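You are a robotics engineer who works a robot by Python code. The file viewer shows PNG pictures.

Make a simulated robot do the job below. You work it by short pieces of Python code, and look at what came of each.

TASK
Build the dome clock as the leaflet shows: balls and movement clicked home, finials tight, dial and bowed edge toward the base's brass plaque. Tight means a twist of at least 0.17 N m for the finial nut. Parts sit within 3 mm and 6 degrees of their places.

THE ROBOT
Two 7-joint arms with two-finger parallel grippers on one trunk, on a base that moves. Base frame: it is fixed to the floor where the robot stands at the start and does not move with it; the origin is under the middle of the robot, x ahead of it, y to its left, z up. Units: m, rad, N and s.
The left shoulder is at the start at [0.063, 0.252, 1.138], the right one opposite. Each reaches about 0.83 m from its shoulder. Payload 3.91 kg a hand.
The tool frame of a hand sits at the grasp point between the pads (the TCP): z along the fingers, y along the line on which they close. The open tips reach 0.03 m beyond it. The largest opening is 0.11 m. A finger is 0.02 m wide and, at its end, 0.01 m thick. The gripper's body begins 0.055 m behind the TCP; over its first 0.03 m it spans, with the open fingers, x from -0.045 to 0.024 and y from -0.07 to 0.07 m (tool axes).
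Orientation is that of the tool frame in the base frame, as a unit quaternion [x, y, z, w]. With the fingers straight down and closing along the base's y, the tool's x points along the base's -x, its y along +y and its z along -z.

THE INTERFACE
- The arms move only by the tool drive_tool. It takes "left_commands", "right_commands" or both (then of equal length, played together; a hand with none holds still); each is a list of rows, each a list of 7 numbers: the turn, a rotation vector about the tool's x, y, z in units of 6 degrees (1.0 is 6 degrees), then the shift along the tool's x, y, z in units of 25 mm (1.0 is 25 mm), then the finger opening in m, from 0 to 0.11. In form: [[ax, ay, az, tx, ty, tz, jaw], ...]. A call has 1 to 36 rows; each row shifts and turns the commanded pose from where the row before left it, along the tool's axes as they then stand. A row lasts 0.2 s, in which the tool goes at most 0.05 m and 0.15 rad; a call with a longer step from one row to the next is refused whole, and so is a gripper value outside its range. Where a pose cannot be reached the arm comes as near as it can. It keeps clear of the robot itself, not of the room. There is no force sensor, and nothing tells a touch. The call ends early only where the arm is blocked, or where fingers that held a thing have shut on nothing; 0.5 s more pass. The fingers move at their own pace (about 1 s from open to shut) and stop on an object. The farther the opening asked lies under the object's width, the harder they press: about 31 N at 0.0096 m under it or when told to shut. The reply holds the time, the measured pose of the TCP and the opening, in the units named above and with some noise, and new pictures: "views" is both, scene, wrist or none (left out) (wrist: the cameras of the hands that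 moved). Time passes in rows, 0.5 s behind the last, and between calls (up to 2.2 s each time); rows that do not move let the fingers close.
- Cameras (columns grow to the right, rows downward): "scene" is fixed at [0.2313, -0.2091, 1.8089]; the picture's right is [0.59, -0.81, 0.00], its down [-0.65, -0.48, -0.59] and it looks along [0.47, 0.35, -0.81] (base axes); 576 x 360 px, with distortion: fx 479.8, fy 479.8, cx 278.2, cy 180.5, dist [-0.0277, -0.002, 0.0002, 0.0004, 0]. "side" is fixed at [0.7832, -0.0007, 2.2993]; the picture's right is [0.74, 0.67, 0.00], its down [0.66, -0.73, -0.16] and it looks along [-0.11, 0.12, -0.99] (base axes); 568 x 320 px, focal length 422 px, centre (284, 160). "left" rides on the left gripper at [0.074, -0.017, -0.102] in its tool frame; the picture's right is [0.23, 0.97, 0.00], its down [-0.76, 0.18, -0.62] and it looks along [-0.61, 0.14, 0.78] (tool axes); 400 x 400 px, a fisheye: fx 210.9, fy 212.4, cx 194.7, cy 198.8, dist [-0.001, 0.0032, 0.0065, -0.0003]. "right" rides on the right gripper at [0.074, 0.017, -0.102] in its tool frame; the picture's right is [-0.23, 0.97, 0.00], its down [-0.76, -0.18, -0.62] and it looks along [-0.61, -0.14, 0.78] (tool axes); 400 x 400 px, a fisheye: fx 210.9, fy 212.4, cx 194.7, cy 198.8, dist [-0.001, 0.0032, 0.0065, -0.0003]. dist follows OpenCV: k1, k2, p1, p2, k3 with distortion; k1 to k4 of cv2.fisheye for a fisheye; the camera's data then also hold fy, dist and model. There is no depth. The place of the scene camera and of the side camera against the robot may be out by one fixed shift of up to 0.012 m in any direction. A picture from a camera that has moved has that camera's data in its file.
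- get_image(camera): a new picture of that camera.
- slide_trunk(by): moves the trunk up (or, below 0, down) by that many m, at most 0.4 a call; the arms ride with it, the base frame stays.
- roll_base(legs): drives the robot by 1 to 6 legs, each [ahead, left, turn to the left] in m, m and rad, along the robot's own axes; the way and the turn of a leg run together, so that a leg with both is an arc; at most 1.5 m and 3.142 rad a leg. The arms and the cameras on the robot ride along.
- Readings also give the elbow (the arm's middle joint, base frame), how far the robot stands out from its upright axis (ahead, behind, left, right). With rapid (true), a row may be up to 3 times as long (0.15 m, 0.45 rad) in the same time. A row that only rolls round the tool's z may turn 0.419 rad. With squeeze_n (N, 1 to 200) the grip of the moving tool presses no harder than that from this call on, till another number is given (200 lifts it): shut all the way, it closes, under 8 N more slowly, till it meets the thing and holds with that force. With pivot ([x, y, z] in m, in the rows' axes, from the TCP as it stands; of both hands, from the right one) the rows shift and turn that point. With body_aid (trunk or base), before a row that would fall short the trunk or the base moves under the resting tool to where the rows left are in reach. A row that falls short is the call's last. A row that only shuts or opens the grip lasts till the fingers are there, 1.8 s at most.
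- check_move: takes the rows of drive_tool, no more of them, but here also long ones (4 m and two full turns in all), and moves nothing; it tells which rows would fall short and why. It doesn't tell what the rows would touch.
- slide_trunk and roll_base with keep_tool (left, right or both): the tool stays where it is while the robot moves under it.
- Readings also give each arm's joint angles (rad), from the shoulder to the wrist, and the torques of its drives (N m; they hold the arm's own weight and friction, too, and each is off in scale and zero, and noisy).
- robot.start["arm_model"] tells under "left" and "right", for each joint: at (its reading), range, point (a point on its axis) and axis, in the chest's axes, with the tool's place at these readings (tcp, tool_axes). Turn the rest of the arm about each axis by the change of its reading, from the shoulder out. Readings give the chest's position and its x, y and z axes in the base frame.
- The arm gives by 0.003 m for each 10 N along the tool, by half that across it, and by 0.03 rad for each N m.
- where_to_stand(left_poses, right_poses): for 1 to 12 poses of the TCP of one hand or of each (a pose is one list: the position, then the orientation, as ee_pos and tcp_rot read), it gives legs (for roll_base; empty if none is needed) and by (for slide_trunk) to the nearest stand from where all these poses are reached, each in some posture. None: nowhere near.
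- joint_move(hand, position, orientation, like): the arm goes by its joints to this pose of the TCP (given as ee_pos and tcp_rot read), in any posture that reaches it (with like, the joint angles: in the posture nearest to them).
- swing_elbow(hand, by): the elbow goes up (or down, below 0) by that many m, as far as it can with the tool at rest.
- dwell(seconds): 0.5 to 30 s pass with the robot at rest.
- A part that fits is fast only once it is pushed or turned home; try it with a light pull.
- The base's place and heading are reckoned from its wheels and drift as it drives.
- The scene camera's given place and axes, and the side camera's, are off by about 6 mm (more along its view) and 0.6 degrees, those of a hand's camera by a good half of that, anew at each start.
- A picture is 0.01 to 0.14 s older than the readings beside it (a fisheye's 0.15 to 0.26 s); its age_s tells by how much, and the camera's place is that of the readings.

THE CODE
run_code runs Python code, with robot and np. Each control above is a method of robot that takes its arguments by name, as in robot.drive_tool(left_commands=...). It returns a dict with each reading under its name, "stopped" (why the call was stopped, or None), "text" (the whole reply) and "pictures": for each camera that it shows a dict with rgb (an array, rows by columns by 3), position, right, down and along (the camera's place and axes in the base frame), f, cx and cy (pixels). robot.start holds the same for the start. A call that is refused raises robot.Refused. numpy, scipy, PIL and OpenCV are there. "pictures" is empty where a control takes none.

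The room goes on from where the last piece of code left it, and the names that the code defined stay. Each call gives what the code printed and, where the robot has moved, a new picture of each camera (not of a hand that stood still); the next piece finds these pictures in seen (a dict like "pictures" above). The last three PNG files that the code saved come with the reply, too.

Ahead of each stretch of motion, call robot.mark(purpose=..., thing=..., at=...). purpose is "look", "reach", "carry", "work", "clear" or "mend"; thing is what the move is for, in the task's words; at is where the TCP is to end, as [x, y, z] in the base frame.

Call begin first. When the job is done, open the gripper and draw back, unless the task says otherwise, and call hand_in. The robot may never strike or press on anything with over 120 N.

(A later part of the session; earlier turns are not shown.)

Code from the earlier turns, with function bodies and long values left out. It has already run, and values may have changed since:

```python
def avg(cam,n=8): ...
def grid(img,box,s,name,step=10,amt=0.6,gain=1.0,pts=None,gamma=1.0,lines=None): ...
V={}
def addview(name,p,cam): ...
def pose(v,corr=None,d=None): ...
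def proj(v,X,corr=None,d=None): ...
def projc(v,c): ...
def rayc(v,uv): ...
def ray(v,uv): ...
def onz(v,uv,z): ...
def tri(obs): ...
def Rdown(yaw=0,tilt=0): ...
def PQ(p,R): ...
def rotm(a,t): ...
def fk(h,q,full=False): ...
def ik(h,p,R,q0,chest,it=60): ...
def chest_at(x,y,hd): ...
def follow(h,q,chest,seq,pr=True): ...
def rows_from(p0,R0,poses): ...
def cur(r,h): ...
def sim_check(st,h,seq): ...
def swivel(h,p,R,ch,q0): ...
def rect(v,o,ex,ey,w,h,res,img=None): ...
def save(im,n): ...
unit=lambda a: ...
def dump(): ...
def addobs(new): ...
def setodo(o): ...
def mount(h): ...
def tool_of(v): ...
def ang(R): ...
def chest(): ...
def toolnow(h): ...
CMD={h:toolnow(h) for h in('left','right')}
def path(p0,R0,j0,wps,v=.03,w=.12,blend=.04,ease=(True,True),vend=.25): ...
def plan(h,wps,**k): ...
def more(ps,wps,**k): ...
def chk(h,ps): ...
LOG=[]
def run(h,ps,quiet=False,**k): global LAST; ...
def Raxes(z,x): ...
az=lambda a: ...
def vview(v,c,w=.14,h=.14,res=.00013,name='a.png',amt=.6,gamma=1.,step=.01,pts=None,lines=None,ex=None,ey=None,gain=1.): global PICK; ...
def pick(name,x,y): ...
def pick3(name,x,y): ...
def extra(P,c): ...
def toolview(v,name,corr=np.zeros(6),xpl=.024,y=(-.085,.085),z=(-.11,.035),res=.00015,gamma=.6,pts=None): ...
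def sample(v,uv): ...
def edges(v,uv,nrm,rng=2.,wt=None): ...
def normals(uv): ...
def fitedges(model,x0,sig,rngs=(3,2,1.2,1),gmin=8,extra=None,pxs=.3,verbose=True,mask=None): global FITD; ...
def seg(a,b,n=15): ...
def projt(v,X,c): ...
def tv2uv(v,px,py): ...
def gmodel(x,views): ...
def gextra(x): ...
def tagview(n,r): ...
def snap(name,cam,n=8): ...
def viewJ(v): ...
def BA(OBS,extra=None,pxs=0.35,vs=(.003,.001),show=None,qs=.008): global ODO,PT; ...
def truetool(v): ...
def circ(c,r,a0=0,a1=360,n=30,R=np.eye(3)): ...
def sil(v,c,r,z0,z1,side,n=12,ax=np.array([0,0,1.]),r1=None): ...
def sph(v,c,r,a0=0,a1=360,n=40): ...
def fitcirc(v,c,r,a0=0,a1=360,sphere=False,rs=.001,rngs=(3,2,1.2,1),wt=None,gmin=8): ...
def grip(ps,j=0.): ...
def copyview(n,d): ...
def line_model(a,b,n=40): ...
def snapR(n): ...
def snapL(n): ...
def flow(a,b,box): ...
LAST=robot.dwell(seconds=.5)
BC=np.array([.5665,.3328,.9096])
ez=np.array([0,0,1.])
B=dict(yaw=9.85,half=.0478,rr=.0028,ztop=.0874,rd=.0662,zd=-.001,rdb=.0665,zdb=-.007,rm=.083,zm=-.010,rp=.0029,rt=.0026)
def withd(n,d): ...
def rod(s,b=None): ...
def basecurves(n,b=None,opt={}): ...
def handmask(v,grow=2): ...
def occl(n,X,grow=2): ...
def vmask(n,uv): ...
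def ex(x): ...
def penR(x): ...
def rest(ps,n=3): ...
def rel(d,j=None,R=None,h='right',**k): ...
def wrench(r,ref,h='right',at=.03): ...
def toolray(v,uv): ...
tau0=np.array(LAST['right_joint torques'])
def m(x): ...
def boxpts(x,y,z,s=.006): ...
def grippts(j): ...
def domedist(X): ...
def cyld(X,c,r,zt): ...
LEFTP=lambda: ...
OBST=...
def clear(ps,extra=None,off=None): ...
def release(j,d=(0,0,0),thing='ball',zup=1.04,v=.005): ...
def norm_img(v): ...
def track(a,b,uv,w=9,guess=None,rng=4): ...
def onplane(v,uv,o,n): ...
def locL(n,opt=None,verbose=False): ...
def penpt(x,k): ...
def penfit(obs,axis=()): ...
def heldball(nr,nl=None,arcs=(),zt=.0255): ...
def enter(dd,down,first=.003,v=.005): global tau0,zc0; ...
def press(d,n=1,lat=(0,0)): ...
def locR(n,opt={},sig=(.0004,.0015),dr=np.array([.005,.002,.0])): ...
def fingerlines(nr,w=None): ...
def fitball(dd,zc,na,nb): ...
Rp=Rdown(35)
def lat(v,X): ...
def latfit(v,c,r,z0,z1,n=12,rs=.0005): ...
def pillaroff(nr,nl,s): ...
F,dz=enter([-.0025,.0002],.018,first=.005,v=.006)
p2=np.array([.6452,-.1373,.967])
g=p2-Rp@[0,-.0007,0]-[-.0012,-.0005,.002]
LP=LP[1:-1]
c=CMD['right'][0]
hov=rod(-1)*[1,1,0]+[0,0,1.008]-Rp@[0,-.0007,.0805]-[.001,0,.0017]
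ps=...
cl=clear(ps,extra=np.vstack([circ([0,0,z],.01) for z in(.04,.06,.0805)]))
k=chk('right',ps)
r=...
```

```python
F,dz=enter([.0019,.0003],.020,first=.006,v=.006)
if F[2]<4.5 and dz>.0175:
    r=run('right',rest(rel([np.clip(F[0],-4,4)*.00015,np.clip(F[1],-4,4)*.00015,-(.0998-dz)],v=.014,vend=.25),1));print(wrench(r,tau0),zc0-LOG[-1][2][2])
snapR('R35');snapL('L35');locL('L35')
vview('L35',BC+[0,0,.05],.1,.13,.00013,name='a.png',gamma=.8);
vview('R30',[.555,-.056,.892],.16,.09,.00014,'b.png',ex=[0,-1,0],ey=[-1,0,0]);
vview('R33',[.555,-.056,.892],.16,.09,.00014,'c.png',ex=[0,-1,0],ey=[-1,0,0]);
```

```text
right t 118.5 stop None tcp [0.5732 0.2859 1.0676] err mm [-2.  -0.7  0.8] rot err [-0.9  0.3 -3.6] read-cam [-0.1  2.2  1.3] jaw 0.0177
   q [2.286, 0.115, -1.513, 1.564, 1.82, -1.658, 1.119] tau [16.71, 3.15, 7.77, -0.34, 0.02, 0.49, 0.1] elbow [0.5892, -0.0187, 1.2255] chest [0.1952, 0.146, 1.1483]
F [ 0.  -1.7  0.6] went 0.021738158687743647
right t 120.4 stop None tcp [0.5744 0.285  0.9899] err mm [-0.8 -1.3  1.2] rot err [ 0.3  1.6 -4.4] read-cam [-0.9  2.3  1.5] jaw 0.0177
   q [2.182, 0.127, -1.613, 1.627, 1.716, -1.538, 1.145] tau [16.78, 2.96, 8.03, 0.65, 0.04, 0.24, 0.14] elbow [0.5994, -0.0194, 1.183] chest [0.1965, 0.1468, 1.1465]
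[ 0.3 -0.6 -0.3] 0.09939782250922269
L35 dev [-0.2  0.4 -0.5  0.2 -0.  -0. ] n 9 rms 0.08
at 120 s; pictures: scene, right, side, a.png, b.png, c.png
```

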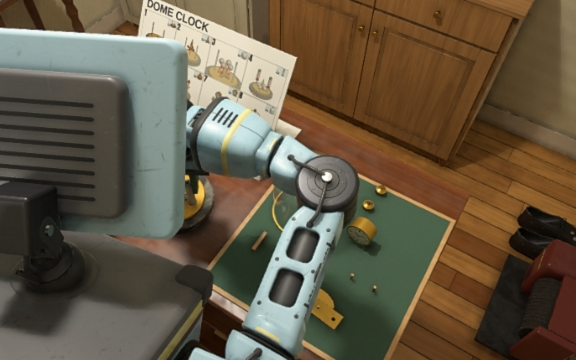

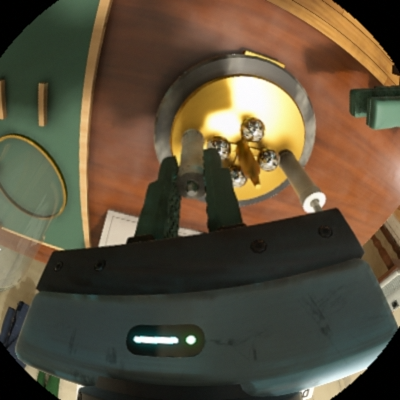

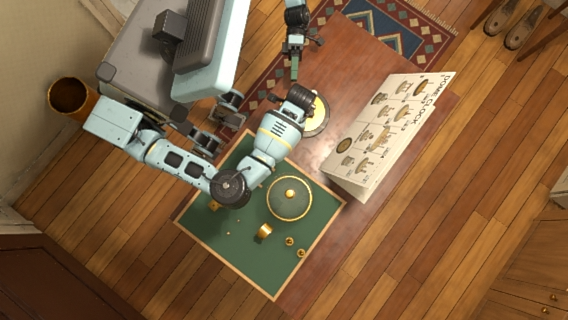

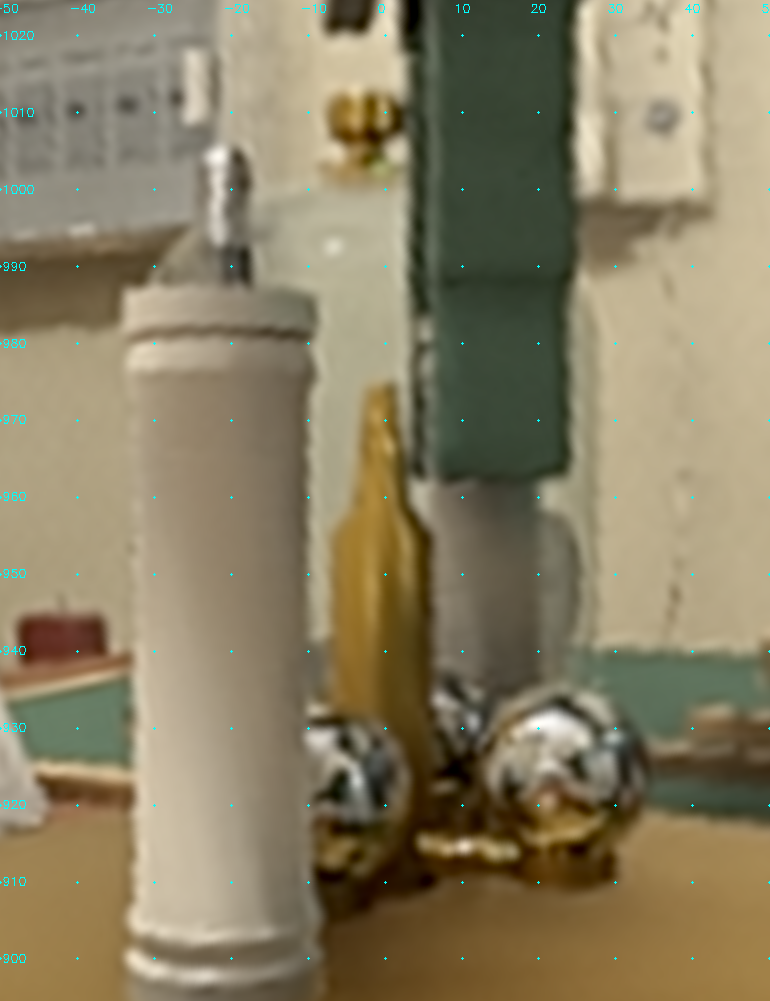

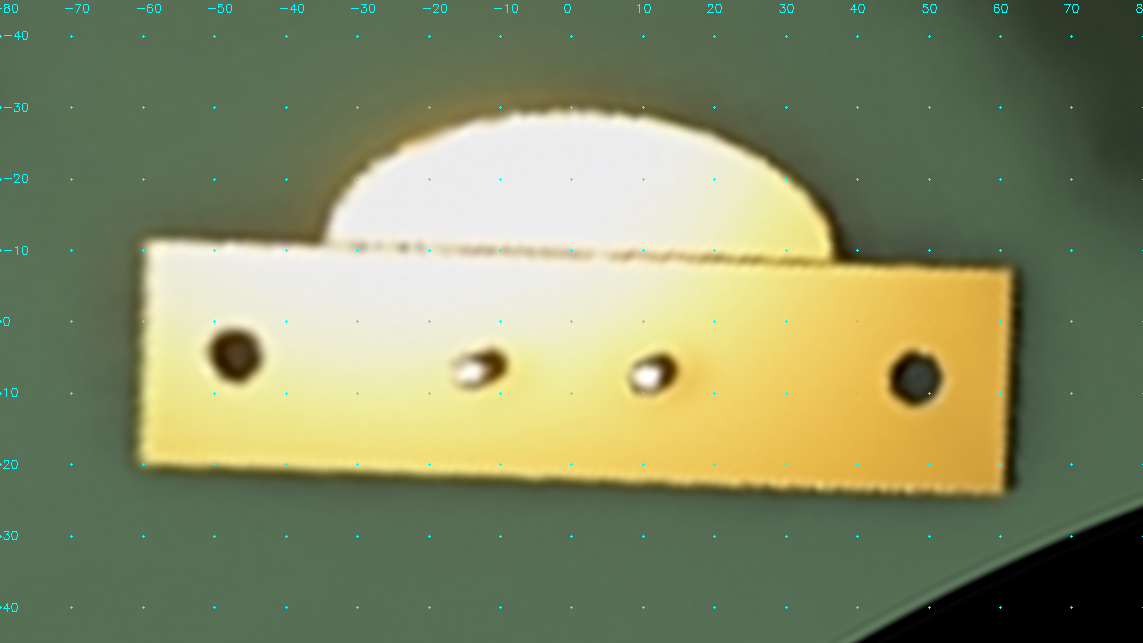

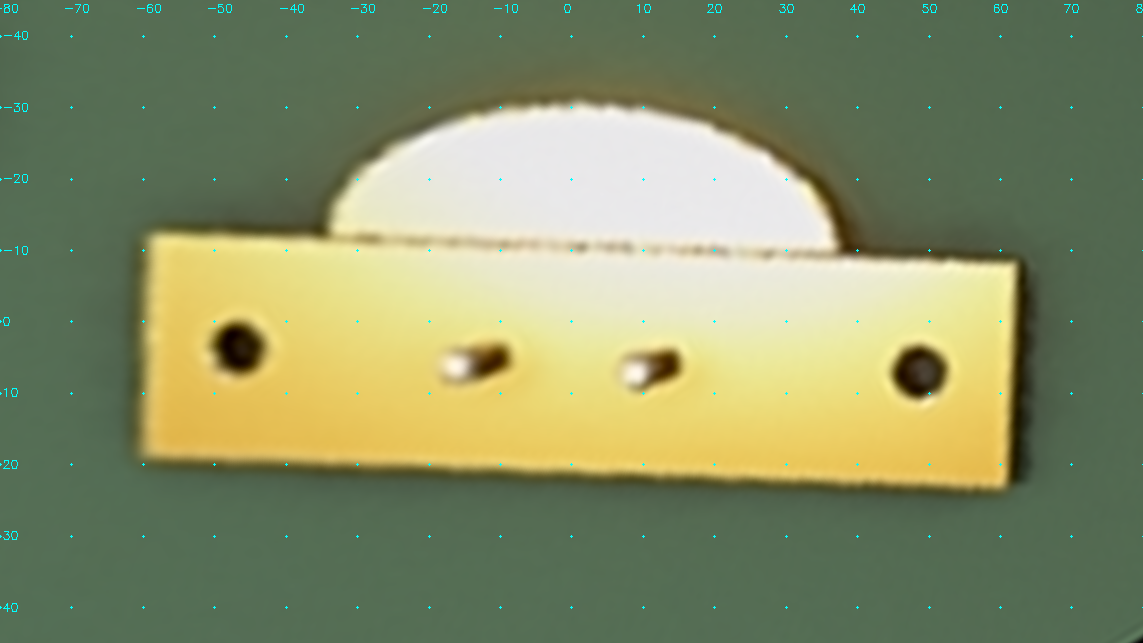

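```python
gp=np.array([.5593,-.057,.9185]);tp=BC*[1,1,0]+.010*az(189.9)+[0,0,1.0135]
c=CMD['right'][0]
for y0,y1 in((88,-80.1),(-92,99.9),(88,279.9)):
    sq=[('up',[c[0],c[1],1.06],Rp),('a',[gp[0],gp[1],1.0],Rdown(y0)),('pick',gp,Rdown(y0)),('a',[gp[0],gp[1],1.02],Rdown(y0)),('m',[.55,.14,1.07],Rdown((y0+y1)/2)),('b',[tp[0],tp[1],1.06],Rdown(y1)),('place',tp,Rdown(y1)),('+',tp,Rdown(y1+np.sign(y1-y0)*3))]
    print(y0,y1,chk('right',[(np.array(p),R,.07) for n,p,R in sq]))
    follow('right',LAST['right_joint angles'],chest(),sq)
```

```text
88 -80.1 (8, 'every row is in reach')
  up       [ 2.29  0.12 -1.53  1.58  1.82 -1.64  1.11] err 0.000 max 0.000 elbow [ 0.59 -0.02  1.22]
  a        [ 2.14  1.25 -1.48  2.4   1.73 -1.67 -0.11] err 0.000 max 0.000 elbow [ 0.48 -0.35  1.15]
  pick     [ 1.97  1.25 -1.61  2.41  1.48 -1.52 -0.12] err 0.000 max 0.000 elbow [ 0.48 -0.36  1.13]
  a        [ 2.18  1.24 -1.45  2.39  1.79 -1.71 -0.11] err 0.000 max 0.000 elbow [ 0.49 -0.35  1.16]
  m        [ 2.36  0.55 -1.53  2.07  1.92 -1.62  1.72] err 0.000 max 0.000 elbow [ 0.59 -0.16  1.23]
  b        [ 2.6  -0.06 -1.9   1.45  2.2  -1.33  2.99] err 0.000 max 0.000 elbow [0.54 0.03 1.31]
  place    [ 2.58 -0.09 -2.    1.49  2.19 -1.21  3.  ] err 0.000 max 0.000 elbow [0.54 0.04 1.3 ]
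  +        [ 2.64 -0.12 -2.07  1.49  2.29 -1.15  3.  ] err 0.000 max 0.000 elbow [0.53 0.04 1.31]
-92 99.9 (8, 'right hand would fall short: row 3 (row 3: joint 3, 7 at its end (1 is at the shoulder); short by 0.021 m and 0.0 rad; another posture of the arm reaches the last pose; with body_aid the robot looks for a place from which the rows are in reach)')
  up       [ 2.29  0.12 -1.53  1.58  1.82 -1.64  1.11] err 0.000 max 0.000 elbow [ 0.59 -0.02  1.22]
  a        [ 2.52  1.23 -1.9   2.4   1.77 -1.54  3.  ] err 0.000 max 0.000 elbow [ 0.48 -0.35  1.19]
  pick     [ 2.8   1.06 -2.57  2.4   1.61 -1.12  3.  ] err 0.004 max 0.004 elbow [ 0.49 -0.33  1.24]
  a        [ 2.97  1.13 -2.34  2.39  1.89 -1.4   2.94] err 0.000 max 0.000 elbow [ 0.46 -0.35  1.25]
  m        [ 2.68  0.52 -1.88  2.07  2.08 -1.35  1.6 ] err 0.000 max 0.000 elbow [ 0.55 -0.16  1.31]
  b        [ 2.39 -0.02 -1.65  1.45  1.93 -1.53 -0.04] err 0.000 max 0.000 elbow [0.57 0.02 1.25]
  place    [ 2.33 -0.02 -1.71  1.49  1.87 -1.46 -0.01] err 0.000 max 0.000 elbow [0.58 0.02 1.23]
  +        [ 2.32 -0.02 -1.7   1.49  1.87 -1.46 -0.06] err 0.000 max 0.000 elbow [0.58 0.02 1.23]
88 279.9 (8, 'right hand would fall short: row 6, 7, 8 (row 6: joint 7 at its end (1 is at the shoulder); short by 0.011 m and 0.105 rad; another posture of the arm reaches the last pose; with body_aid the robot looks for a place from which the rows are in reach)')
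  up       [ 2.29  0.12 -1.53  1.58  1.82 -1.64  1.11] err 0.000 max 0.000 elbow [ 0.59 -0.02  1.22]
  a        [ 2.14  1.25 -1.48  2.4   1.73 -1.67 -0.11] err 0.000 max 0.000 elbow [ 0.48 -0.35  1.15]
  pick     [ 1.97  1.25 -1.61  2.41  1.48 -1.52 -0.12] err 0.000 max 0.000 elbow [ 0.48 -0.36  1.13]
  a        [ 2.18  1.24 -1.45  2.39  1.79 -1.71 -0.11] err 0.000 max 0.000 elbow [ 0.49 -0.35  1.16]
  m        [ 2.19  0.53 -1.34  2.07  1.84 -1.77 -1.37] err 0.000 max 0.000 elbow [ 0.6  -0.16  1.19]
  b        [ 2.19  0.04 -1.43  1.48  1.74 -1.72 -3.  ] err 0.040 max 0.040 elbow [0.59 0.03 1.12]
  place    [ 2.12  0.05 -1.48  1.52  1.67 -1.67 -3.  ] err 0.038 max 0.038 elbow [0.59 0.02 1.09]
  +        [ 2.16  0.09 -1.53  1.54  1.71 -1.61 -3.  ] err 0.056 max 0.056 elbow [0.6  0.01 1.11]
at 120 s; pictures: scene, side
```

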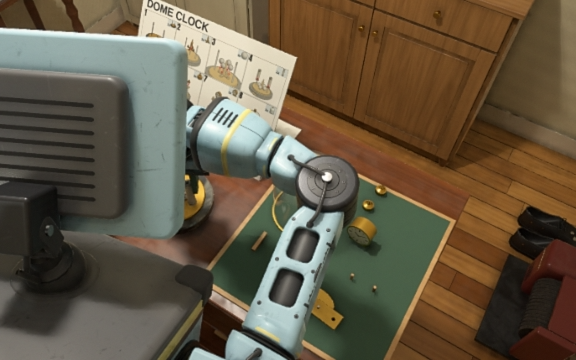

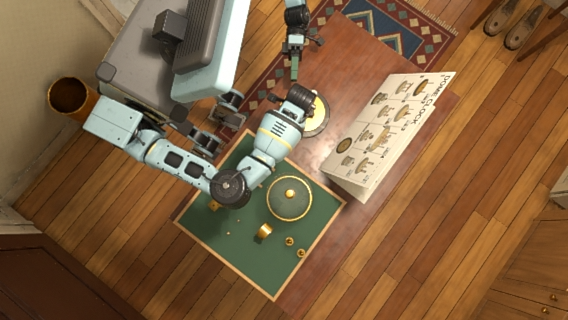

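```python
r=release(.031,(0,0,-.0012),thing='pillar',zup=1.06)
OBST['pilL']=lambda X:cyld(X,rod(1),.0102,.9825);
Rq=Rdown(88);g=gp-Rq@[0,-.0007,0]-[.0002,0,.002]
c=CMD['right'][0]
ps=plan('right',[([c[0],c[1],1.055],None,.031),([g[0],g[1]+.02,1.03],Rq,.07),(g+[0,0,.012],Rq,.072)],v=.04,w=.145,blend=[.022,.06])
cl=clear(ps);k=chk('right',ps);print(k,cl)
OBST['pilR']=lambda X:cyld(X,rod(-1),.0102,.9825)
if min(cl.values())>7 and cl['dome']>20 and 'every' in k[1]:
    robot.mark(purpose="reach",thing="plate with the bowed edge",at=g.tolist())
    r=run('right',rest(ps,3))
    snapR('R36');snapL('L36');locL('L36');p,R=truetool('R36');print(p,ang(R))
    vview('L36',BC+[0,0,.05],.1,.13,.00013,name='a.png',gamma=.8,lines=[circ(rod(s)+ez*.0725,.0102,60,180) for s in(1,-1)]);
    vview('R36',[.555,-.056,.8917],.16,.11,.00014,'b.png',ex=[0,-1,0],ey=[-1,0,0],lines=[l*[1,1,0]+ez*.8917 for l in fingerlines('R36')],gamma=.8);
    vview('L36',[.555,-.056,.91],.16,.1,.00016,'c.png',lines=fingerlines('R36'),gamma=.7);
```

```text
(15, 'every row is in reach') {'dome': 44, 'rodL': 61, 'rodR': 12, 'stem': 17, 'left': 99, 'mov': 85, 'leaf': 152, 'pilL': 54}
right t 124.8 stop None tcp [ 0.5568 -0.0566  0.9289] err mm [-1.6  0.4  0.4] rot err [ 2.1  1.4 -3. ] read-cam [ 0.   0.5 -0.8] jaw 0.0727
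   q [1.953, 1.257, -1.562, 2.421, 1.504, -1.543, -0.11] tau [9.66, 1.91, 6.34, 1.73, 0.08, 0.15, 0.08] elbow [0.4835, -0.355, 1.1326] chest [0.1962, 0.1481, 1.1482]
L36 dev [ 0.  -0.   0.1  0.1  0.1  0. ] n 9 rms 0.22
[ 0.5583 -0.0561  0.9306] (np.float64(88.03), array([ 0.0071,  0.0045, -1.    ]))
at 125 s; pictures: scene, right, side, a.png, b.png, c.png
```

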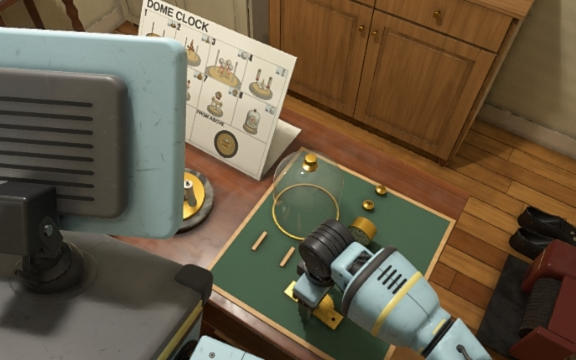

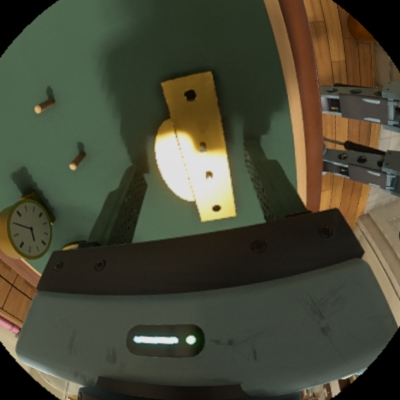

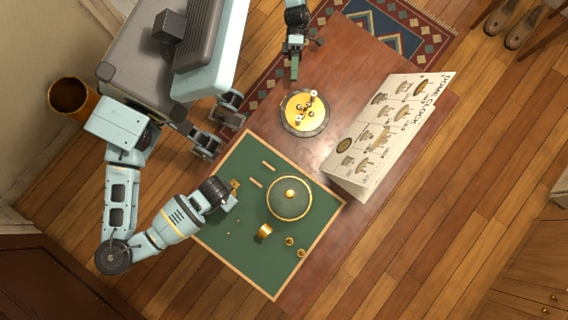

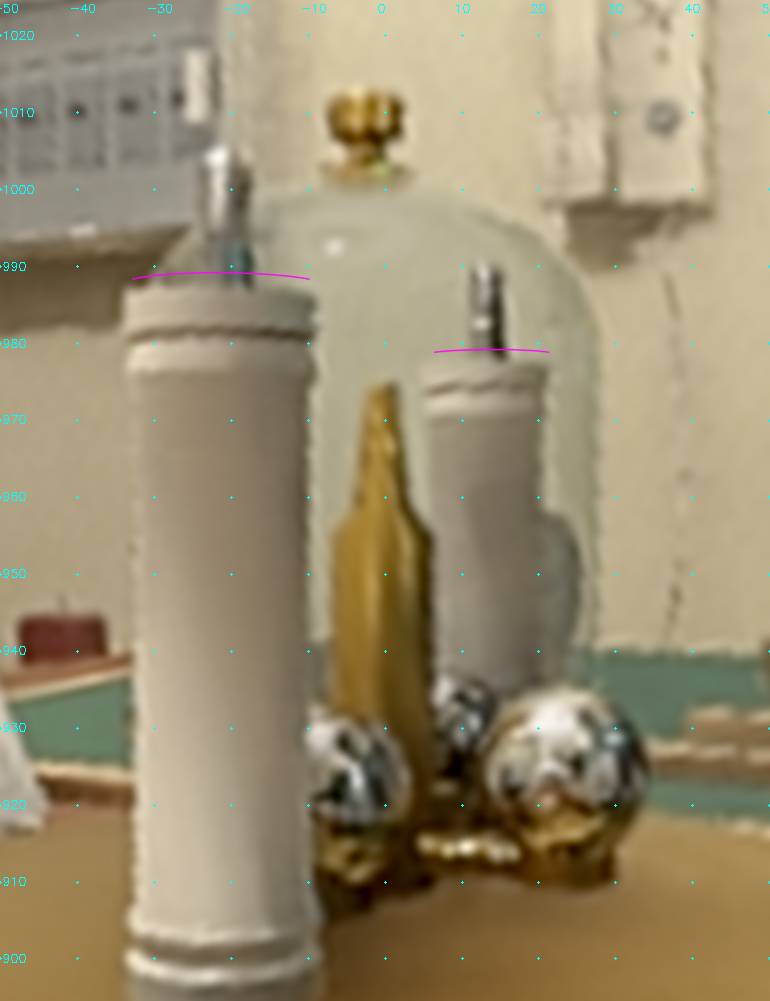

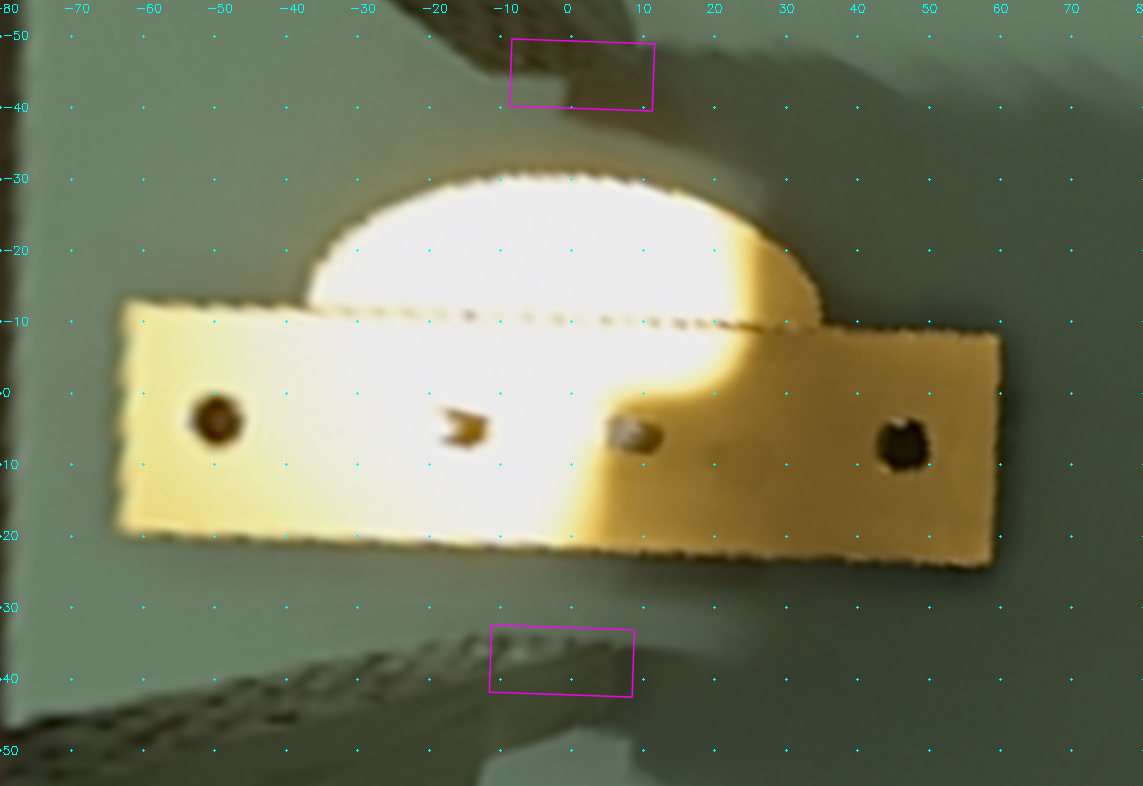

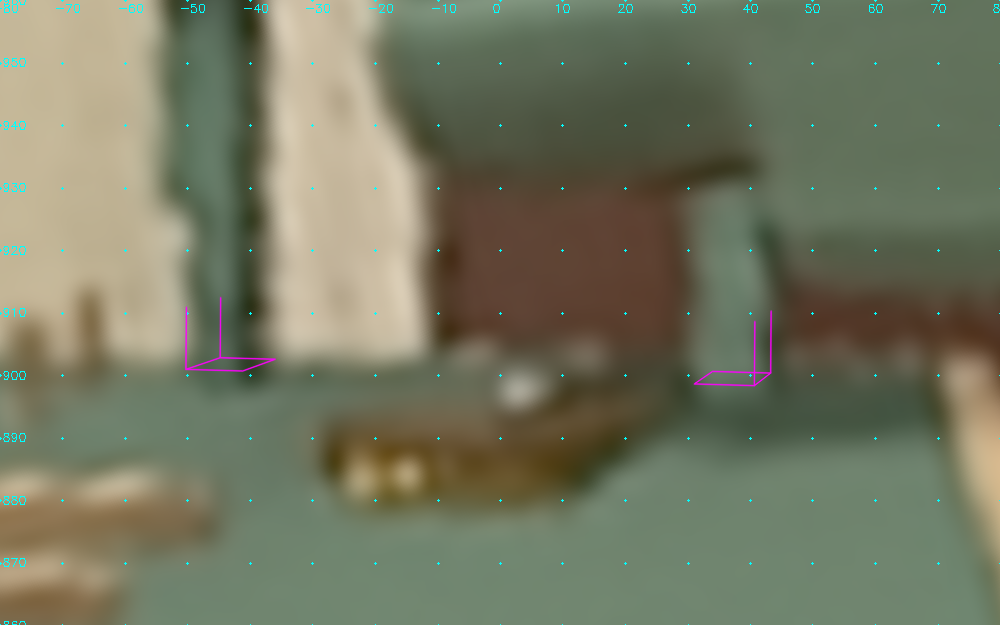

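```python
tau0=np.array(LAST['right_joint torques']);zc0=toolnow('right')[0][2]
r=run('right',rel([.0006,.0016,-.0122],j=.064,v=.007));F=wrench(r,tau0);dz=zc0-LOG[-1][2][2];print(F,dz)
if F[2]<6 and (dz>.0115 or F[2]>2):
    r=run('right',[(*CMD['right'],0.)]);print(wrench(r,tau0))
snapR('R37');snapL('L37');locL('L37');p,R=truetool('R37');print(p,ang(R))
vview('R37',[.555,-.056,.8917],.16,.11,.00014,'b.png',ex=[0,-1,0],ey=[-1,0,0],gamma=.8);
vview('L37',[.555,-.056,.91],.16,.1,.00016,'c.png',lines=fingerlines('R37'),gamma=.7);
```

```text
right t 125.9 stop None tcp [ 0.5576 -0.0548  0.9177] err mm [-1.4  0.5  1.4] rot err [ 0.7 -1.6 -2.8] read-cam [-1.5  1.   0. ] jaw 0.0654
   q [1.927, 1.244, -1.576, 2.416, 1.468, -1.525, -0.103] tau [8.73, 1.84, 5.55, 1.76, -0.06, 0.3, 0.12] elbow [0.4858, -0.3549, 1.1252] chest [0.196, 0.1481, 1.1482]
[-0.7 -0.6  3.9] 0.01124677080552594
right t 126.9 stop None tcp [ 0.5574 -0.0547  0.9177] err mm [-1.6  0.7  1.4] rot err [-0.5 -1.6 -2.5] read-cam [-1.4  1.1  0. ] jaw 0.0513
   q [1.927, 1.243, -1.574, 2.416, 1.468, -1.525, -0.101] tau [8.18, 2.58, 5.52, 1.55, 0.12, 0.28, 0.11] elbow [0.4858, -0.3549, 1.1252] chest [0.1961, 0.1481, 1.1482]
[ 0.1 -0.5  3.9]
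L37 dev [-0.6  0.  -0.1  0.1 -0.  -0.1] n 9 rms 0.25
[ 0.5591 -0.0542  0.9194] (np.float64(88.05), array([ 0.0101,  0.0019, -0.9999]))
at 127 s; pictures: scene, right, side, b.png, c.png
```

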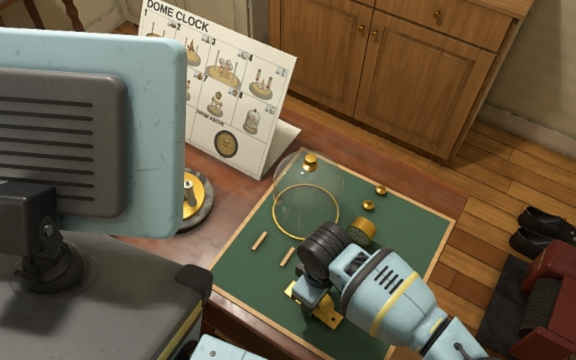

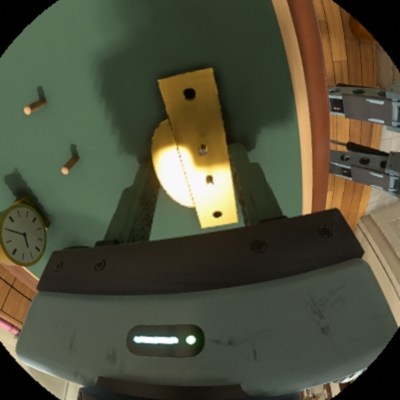

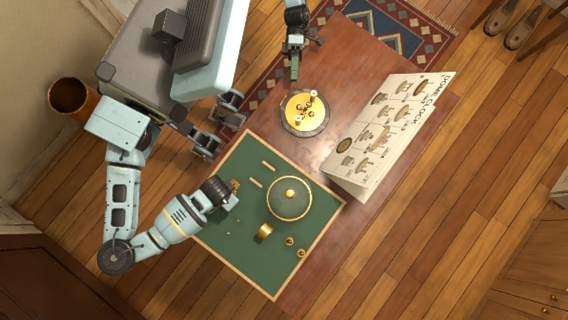

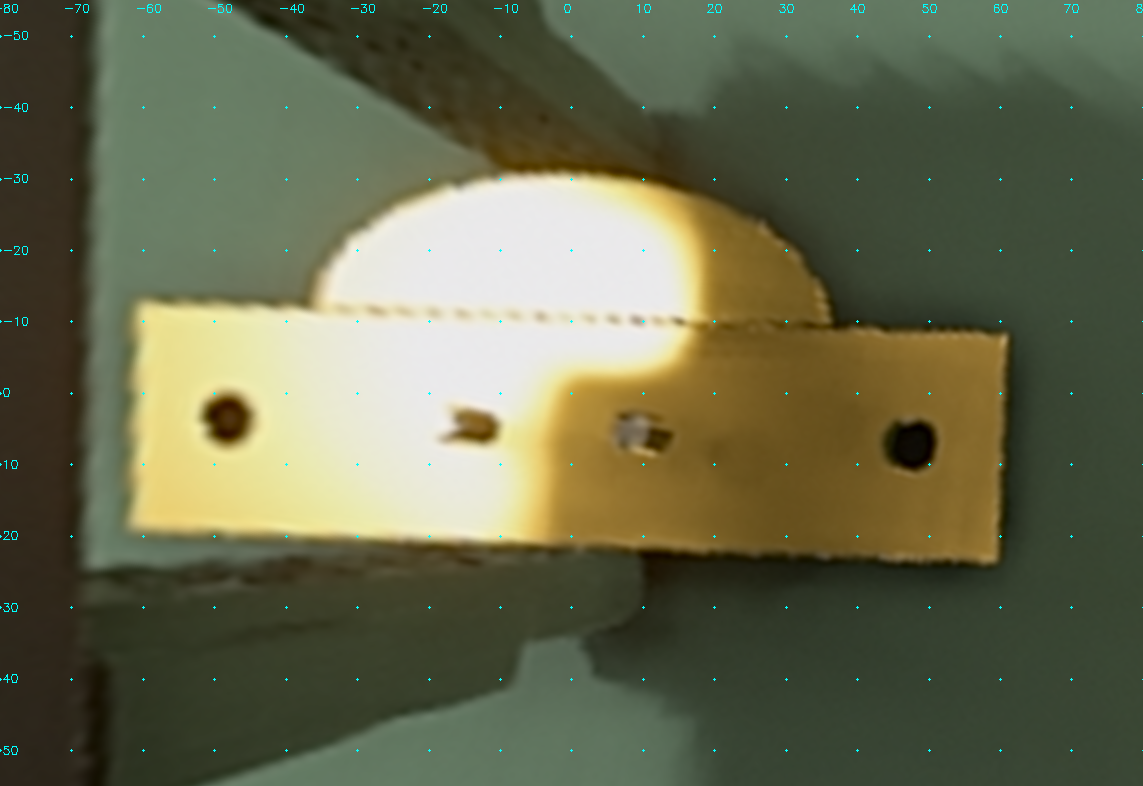

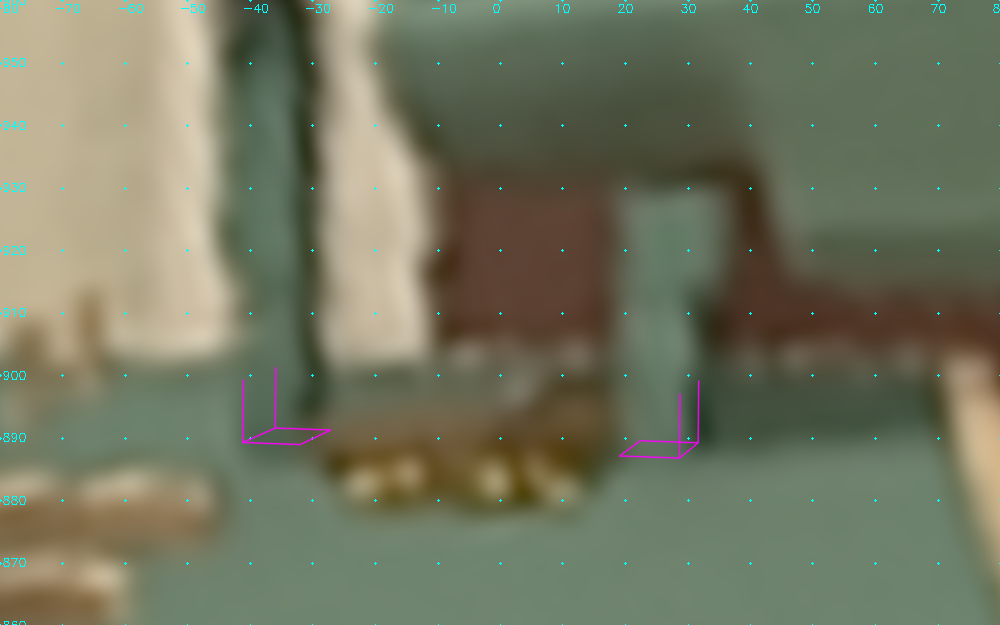

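```python
c=CMD['right'][0];Rq2=Rdown(-80.1)
hov=BC*[1,1,0]+[0,0,1.007]-Rq2@[.0015,.0093,.0325]-[0,0,.0017]
ps=plan('right',[([c[0],c[1],1.0],None,None),([.545,.14,1.075],Rdown(0),None),([hov[0],hov[1]-.0,1.07],Rq2,None),(hov,None,None)],v=.03,w=.14,blend=[.04,.06,.018])
PLP=boxpts((-.06,.063),(-.026,.026),(.027,.0325))
cl=clear(ps,extra=PLP);k=chk('right',ps);print(k,cl)
if min(cl.values())>7 and 'every' in k[1]:
    robot.mark(purpose="carry",thing="plate with the bowed edge",at=(hov-[0,0,.026]).tolist())
    r=run('right',rest(ps,min(3,36-len(ps))))
    snapR('R38');snapL('L38');locL('L38')
    p,R=truetool('R38');occl('R38',p+PLP@R.T);locR('R38',dict(rods=(),tips=()))
    vview('L38',BC+[0,0,.09],.11,.08,.0001,name='a.png',gamma=.7,lines=fingerlines('R38'));
    grid(V['R38']['f32'],(110,40,290,240),6,'b.png',lines=[c[1] for c in basecurves('R38')],gamma=.8);
```

```text
(27, 'every row is in reach') {'dome': 34, 'rodL': 10, 'rodR': 10, 'stem': 32, 'left': 40, 'mov': 84, 'leaf': 168, 'pilL': 25, 'pilR': 25}
right t 133.0 stop None tcp [0.5578 0.3291 1.0386] err mm [ 0.2 -0.7  0.8] rot err [ 3.4 -1.6 -0.3] read-cam [-0.1  1.3 -1.1] jaw 0.0513
   q [2.569, -0.063, -1.92, 1.473, 2.161, -1.292, 3.014] tau [15.77, 6.79, 6.95, -3.08, 0.03, 0.12, 0.1] elbow [0.5441, 0.0308, 1.296] chest [0.1966, 0.1456, 1.147]
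L38 dev [-0.3 -0.5  0.1  0.2  0.1 -0. ] n 9 rms 0.07
edge res 0.02/0.28(57) -0.04/0.42(57)
R38 dev [-0.  -0.  -0.   0.2  1.7  2.3] true tcp [0.5571 0.3264 1.0398] (np.float64(-79.72), array([ 0.0083,  0.0119, -0.9999])) true-cmd [-0.5 -3.3  2. ] true-cam [-0.8 -2.6  1.1]
at 133 s; pictures: scene, right, side, a.png, b.png
```

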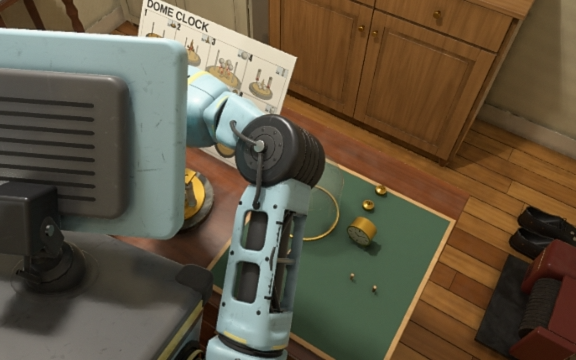

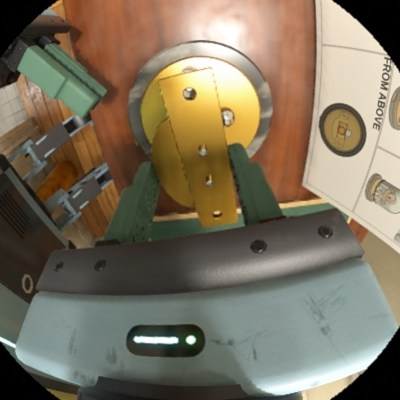

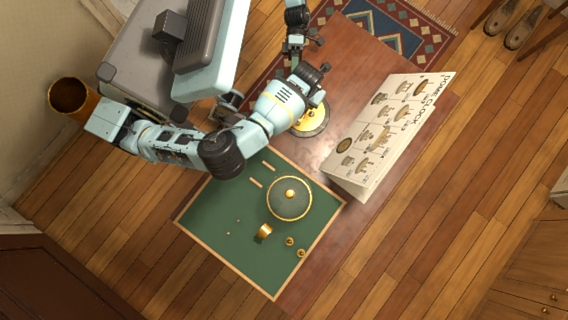

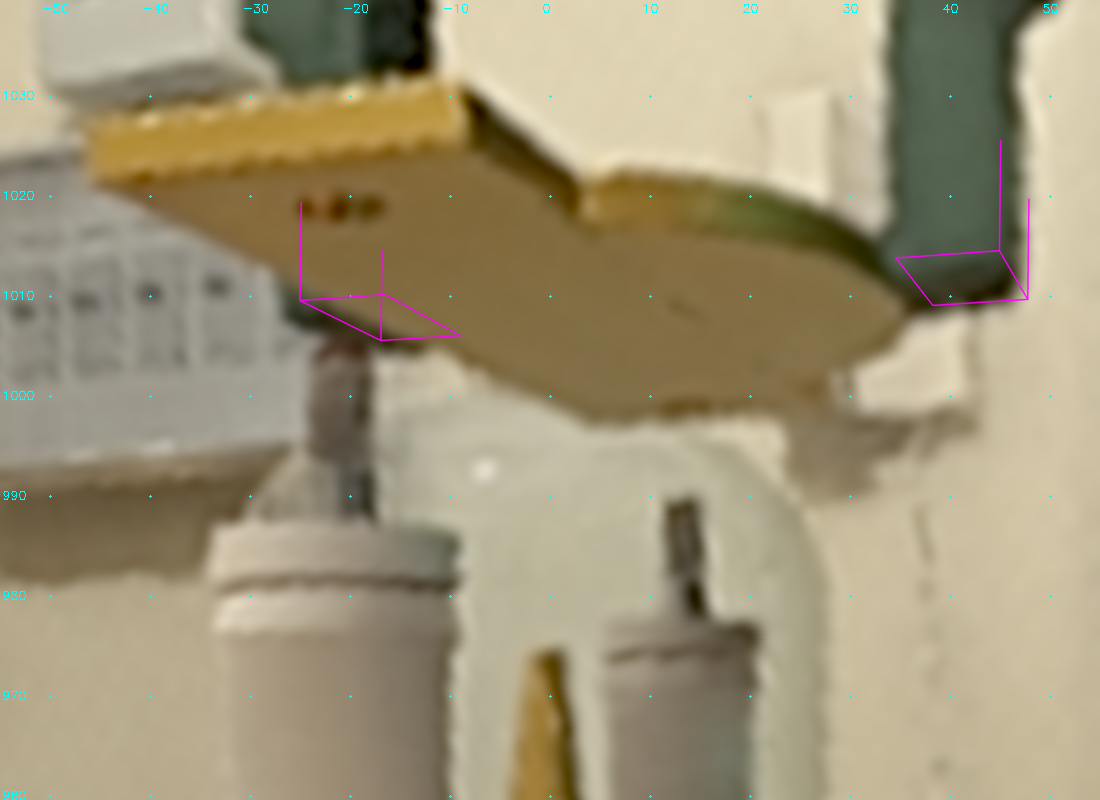

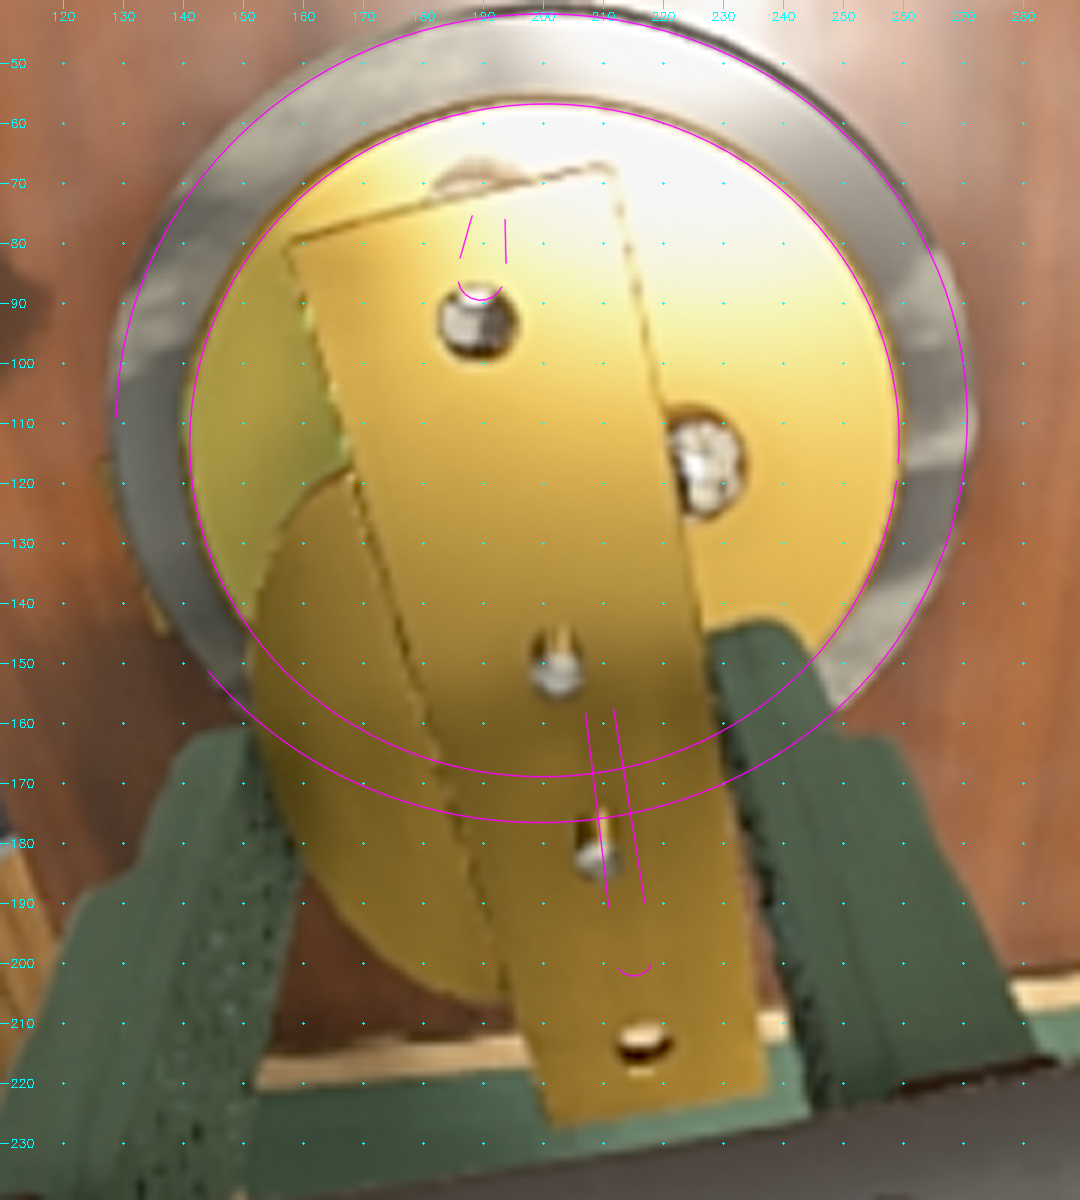

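```python
def platem(x,nr,nl):
    c=x[:3];R=penR(x);hl,hw,t=x[6:9];W=lambda P:c+np.asarray(P)@R.T;C=[]
    if nr:
        for P in(seg([-hw,.056,t],[-hw,.039,t],10),seg([hw,.057,t],[hw,.016,t],20),seg([hw,-.02,t],[hw,-.058,t],20),seg([-hw,-.04,t],[-hw,-.058,t],8),seg([-.013,-hl,t],[.013,-hl,t],14),circ([0,B['half'],t],x[9],0,350,20),circ([0,-B['half'],t],x[9],0,350,16)): C.append((nr,proj(nr,W(P))))
    if nl:
        for P in(seg([-.013,hl,0],[.013,hl,0],20),seg([-.013,hl,t],[.003,hl,t],15),seg([hw,.056,0],[hw,-.055,0],30),seg([-hw,.058,t],[-hw,.04,t],10),seg([-.012,-hl,0],[.012,-hl,0],12),seg([hw,hl,.001],[hw,hl,t-.001],5),seg([-hw,hl,.001],[-hw,hl,t-.001],5)): C.append((nl,proj(nl,W(P))))
    return C
p,R=truetool('R38');c0=p+R@[.0015,.0093,.0325]
hL=pick('a.png',343,208)
x,sd=fitedges(lambda x:platem(x,'R38','L38'),np.r_[c0,10.2,0,0,.0608,.0157,.0048,.0036],[.003]*3+[2,.03,.03,.0003,.0002,.0005,.0003],extra=lambda x:(proj('L38',x[:3]+penR(x)@[0,B['half'],0])-hL)/.2);print(x,sd)
for s in(1,-1): print(s,(rod(s)+ez*B['ztop']-(x[:3]+penR(x)@[0,s*B['half'],0]))*1000,latfit('L38',rod(s),.0027,.073,.083)[1:])
grid(V['R38']['f32'],(140,55,250,235),6,'b.png',lines=[c[1] for c in platem(x,'R38',None)],gamma=.8);
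vview('L38',BC+[0,0,.09],.11,.08,.0001,name='c.png',gamma=.7,lines=[[ray('L38',uv)[0]+ray('L38',uv)[1]*.2 for uv in c[1]] for c in platem(x,None,'L38')]+[circ(x[:3]+penR(x)@[0,s*B['half'],0],.0036) for s in(1,-1)],pts=[rod(s)+ez*B['ztop'] for s in(1,-1)]);
xpl=x
```

```text
edge res -0.02/0.24(8) 0.14/0.36(19) -0.09/0.32(17) -0.36/0.57(8) -0.09/0.26(14) -0.04/0.29(20) 0.04/0.34(16) 0.14/0.23(20) 0.03/0.37(15) 0.25/0.31(29) - 0.68/0.38(11) - -0.29/0.54(3)
[0.5667 0.3303 1.0073 9.9509 0.0081 0.0186 0.0609 0.0158 0.0047 0.0037] [0.     0.0001 0.0001 0.0499 0.0019 0.0064 0.0001 0.     0.0001 0.    ]
1 [ -0.146    2.5047 -11.4418] (np.float64(-0.00015211719206349126), np.float64(0.002608432412700712))
-1 [ -0.2535   2.4799 -10.3702] (np.float64(-9.122927735883943e-05), np.float64(0.0024785399482136427))
at 133 s; pictures: b.png, c.png
```

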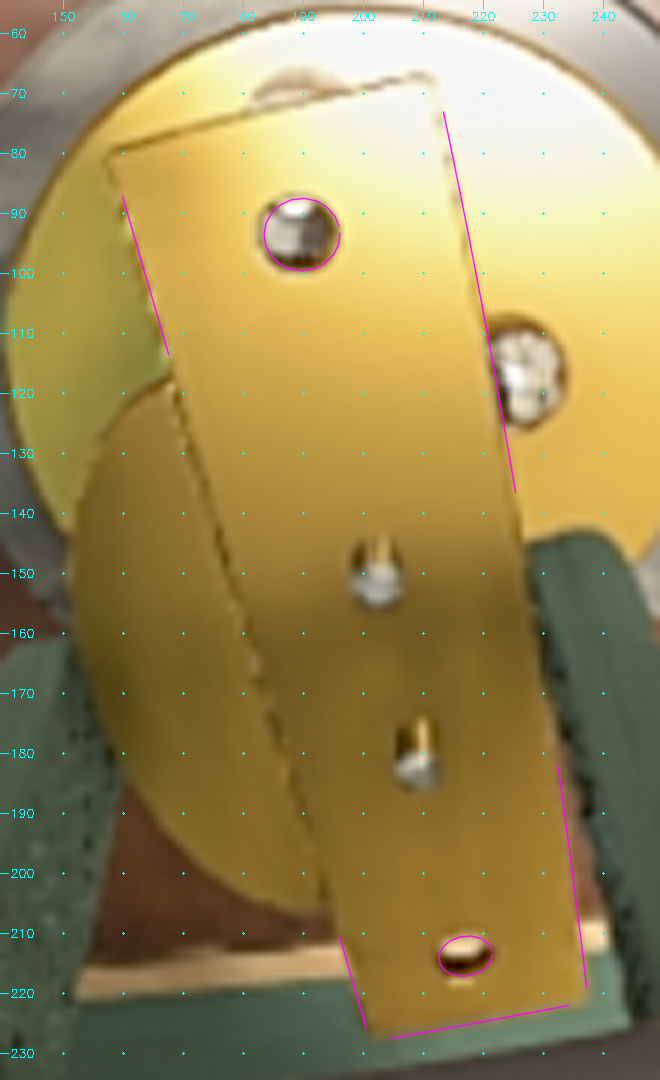

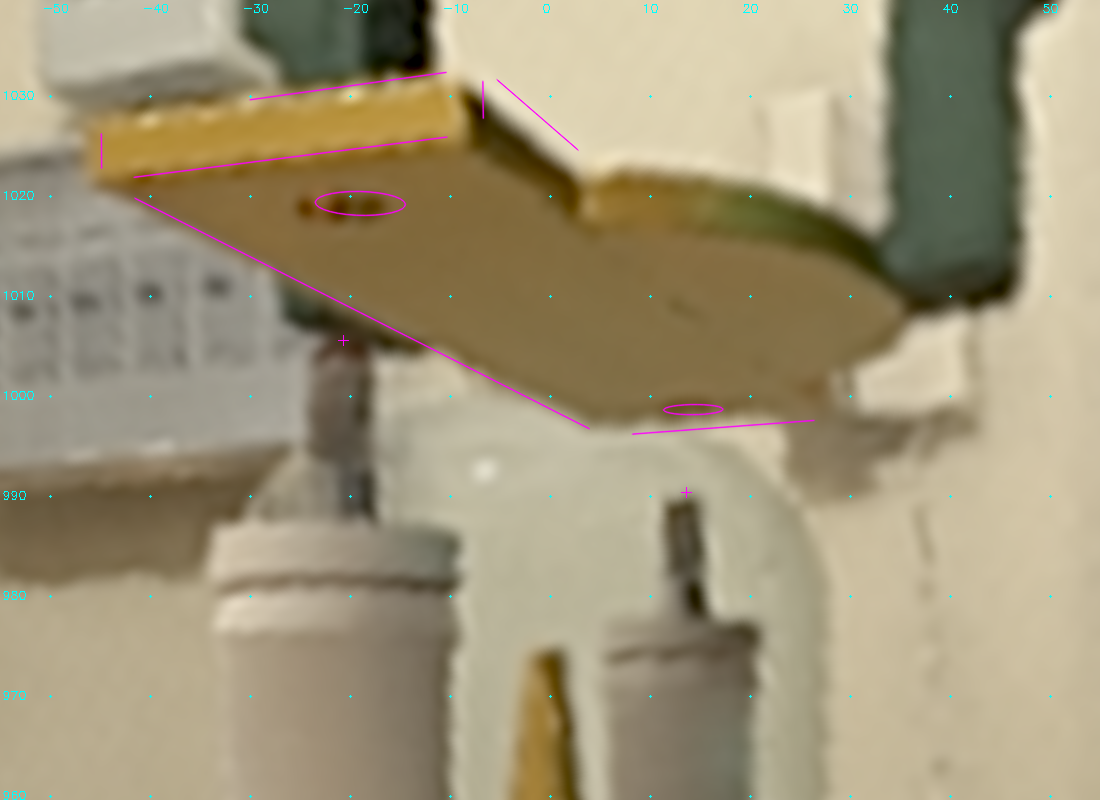

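```python
d0=V['R38']['d'].copy()
def m(x):
    n=withd('R38',x[10:16]);a=rod(1)-pose(V[n])[1];a=np.degrees(np.arctan2(a[1],a[0]))
    return platem(x,n,'L38')+[(n,proj(n,circ(rod(1)+ez*B['ztop'],.0022,a-45,a+45,9)))]
x0=np.r_[xpl,d0];x0[:2]+=[.0005,.001];x0[13:16]+=V['R38']['R'].T@[.0005,.001,0]
x,sd=fitedges(m,x0,[.003]*3+[2,.03,.03,.0003,.0002,.0005,.0003]+[.003]*3+[.001]*3,rngs=(2,1.5,1.2,1));print(x,sd)
for s in(1,-1): print(s,(rod(s)+ez*B['ztop']-(x[:3]+penR(x)@[0,s*B['half'],0]))*1000)
V['R38']['d']=x[10:16];print(truetool('R38')[0]-tool_of('R38')[0])
grid(V['R38']['f32'],(175,78,205,108),25,'b.png',lines=[c[1] for c in m(x) if c[0]!='L38'],gamma=1.2);
vview('L38',BC+[0,0,.09],.11,.08,.0001,name='c.png',gamma=.7,lines=[[ray('L38',uv)[0]+ray('L38',uv)[1]*.2 for uv in c[1]] for c in platem(x,None,'L38')]+[circ(x[:3]+penR(x)@[0,s*B['half'],0],.0036) for s in(1,-1)],pts=[rod(s)+ez*B['ztop'] for s in(1,-1)]);
```

```text
edge res 0.11/0.28(8) 0.05/0.36(19) -0.08/0.38(20) -0.12/0.52(8) -0.06/0.15(14) -0.01/0.27(20) -0.01/0.35(16) 0.05/0.21(20) 0.20/0.28(15) 0.01/0.23(29) 0.41/0.06(10) 0.07/0.28(11) 0.14/0.07(5) 0.15/0.36(5) -0.12/0.42(9)
[ 0.568   0.3311  1.0075  9.9756  0.006  -0.0021  0.0608  0.0158  0.0047  0.0037  0.0012  0.0083 -0.0018 -0.0004  0.0022 -0.0002] [0.0002 0.0002 0.0001 0.144  0.0018 0.0052 0.0002 0.0001 0.0001 0.     0.0058 0.0028 0.0026 0.0004 0.001  0.0003]
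1 [ -1.4536   1.6792 -11.38  ]
-1 [ -1.6121   1.65   -10.8458]
[ 0.0005 -0.0015  0.0014]
at 133 s; pictures: b.png, c.png
```

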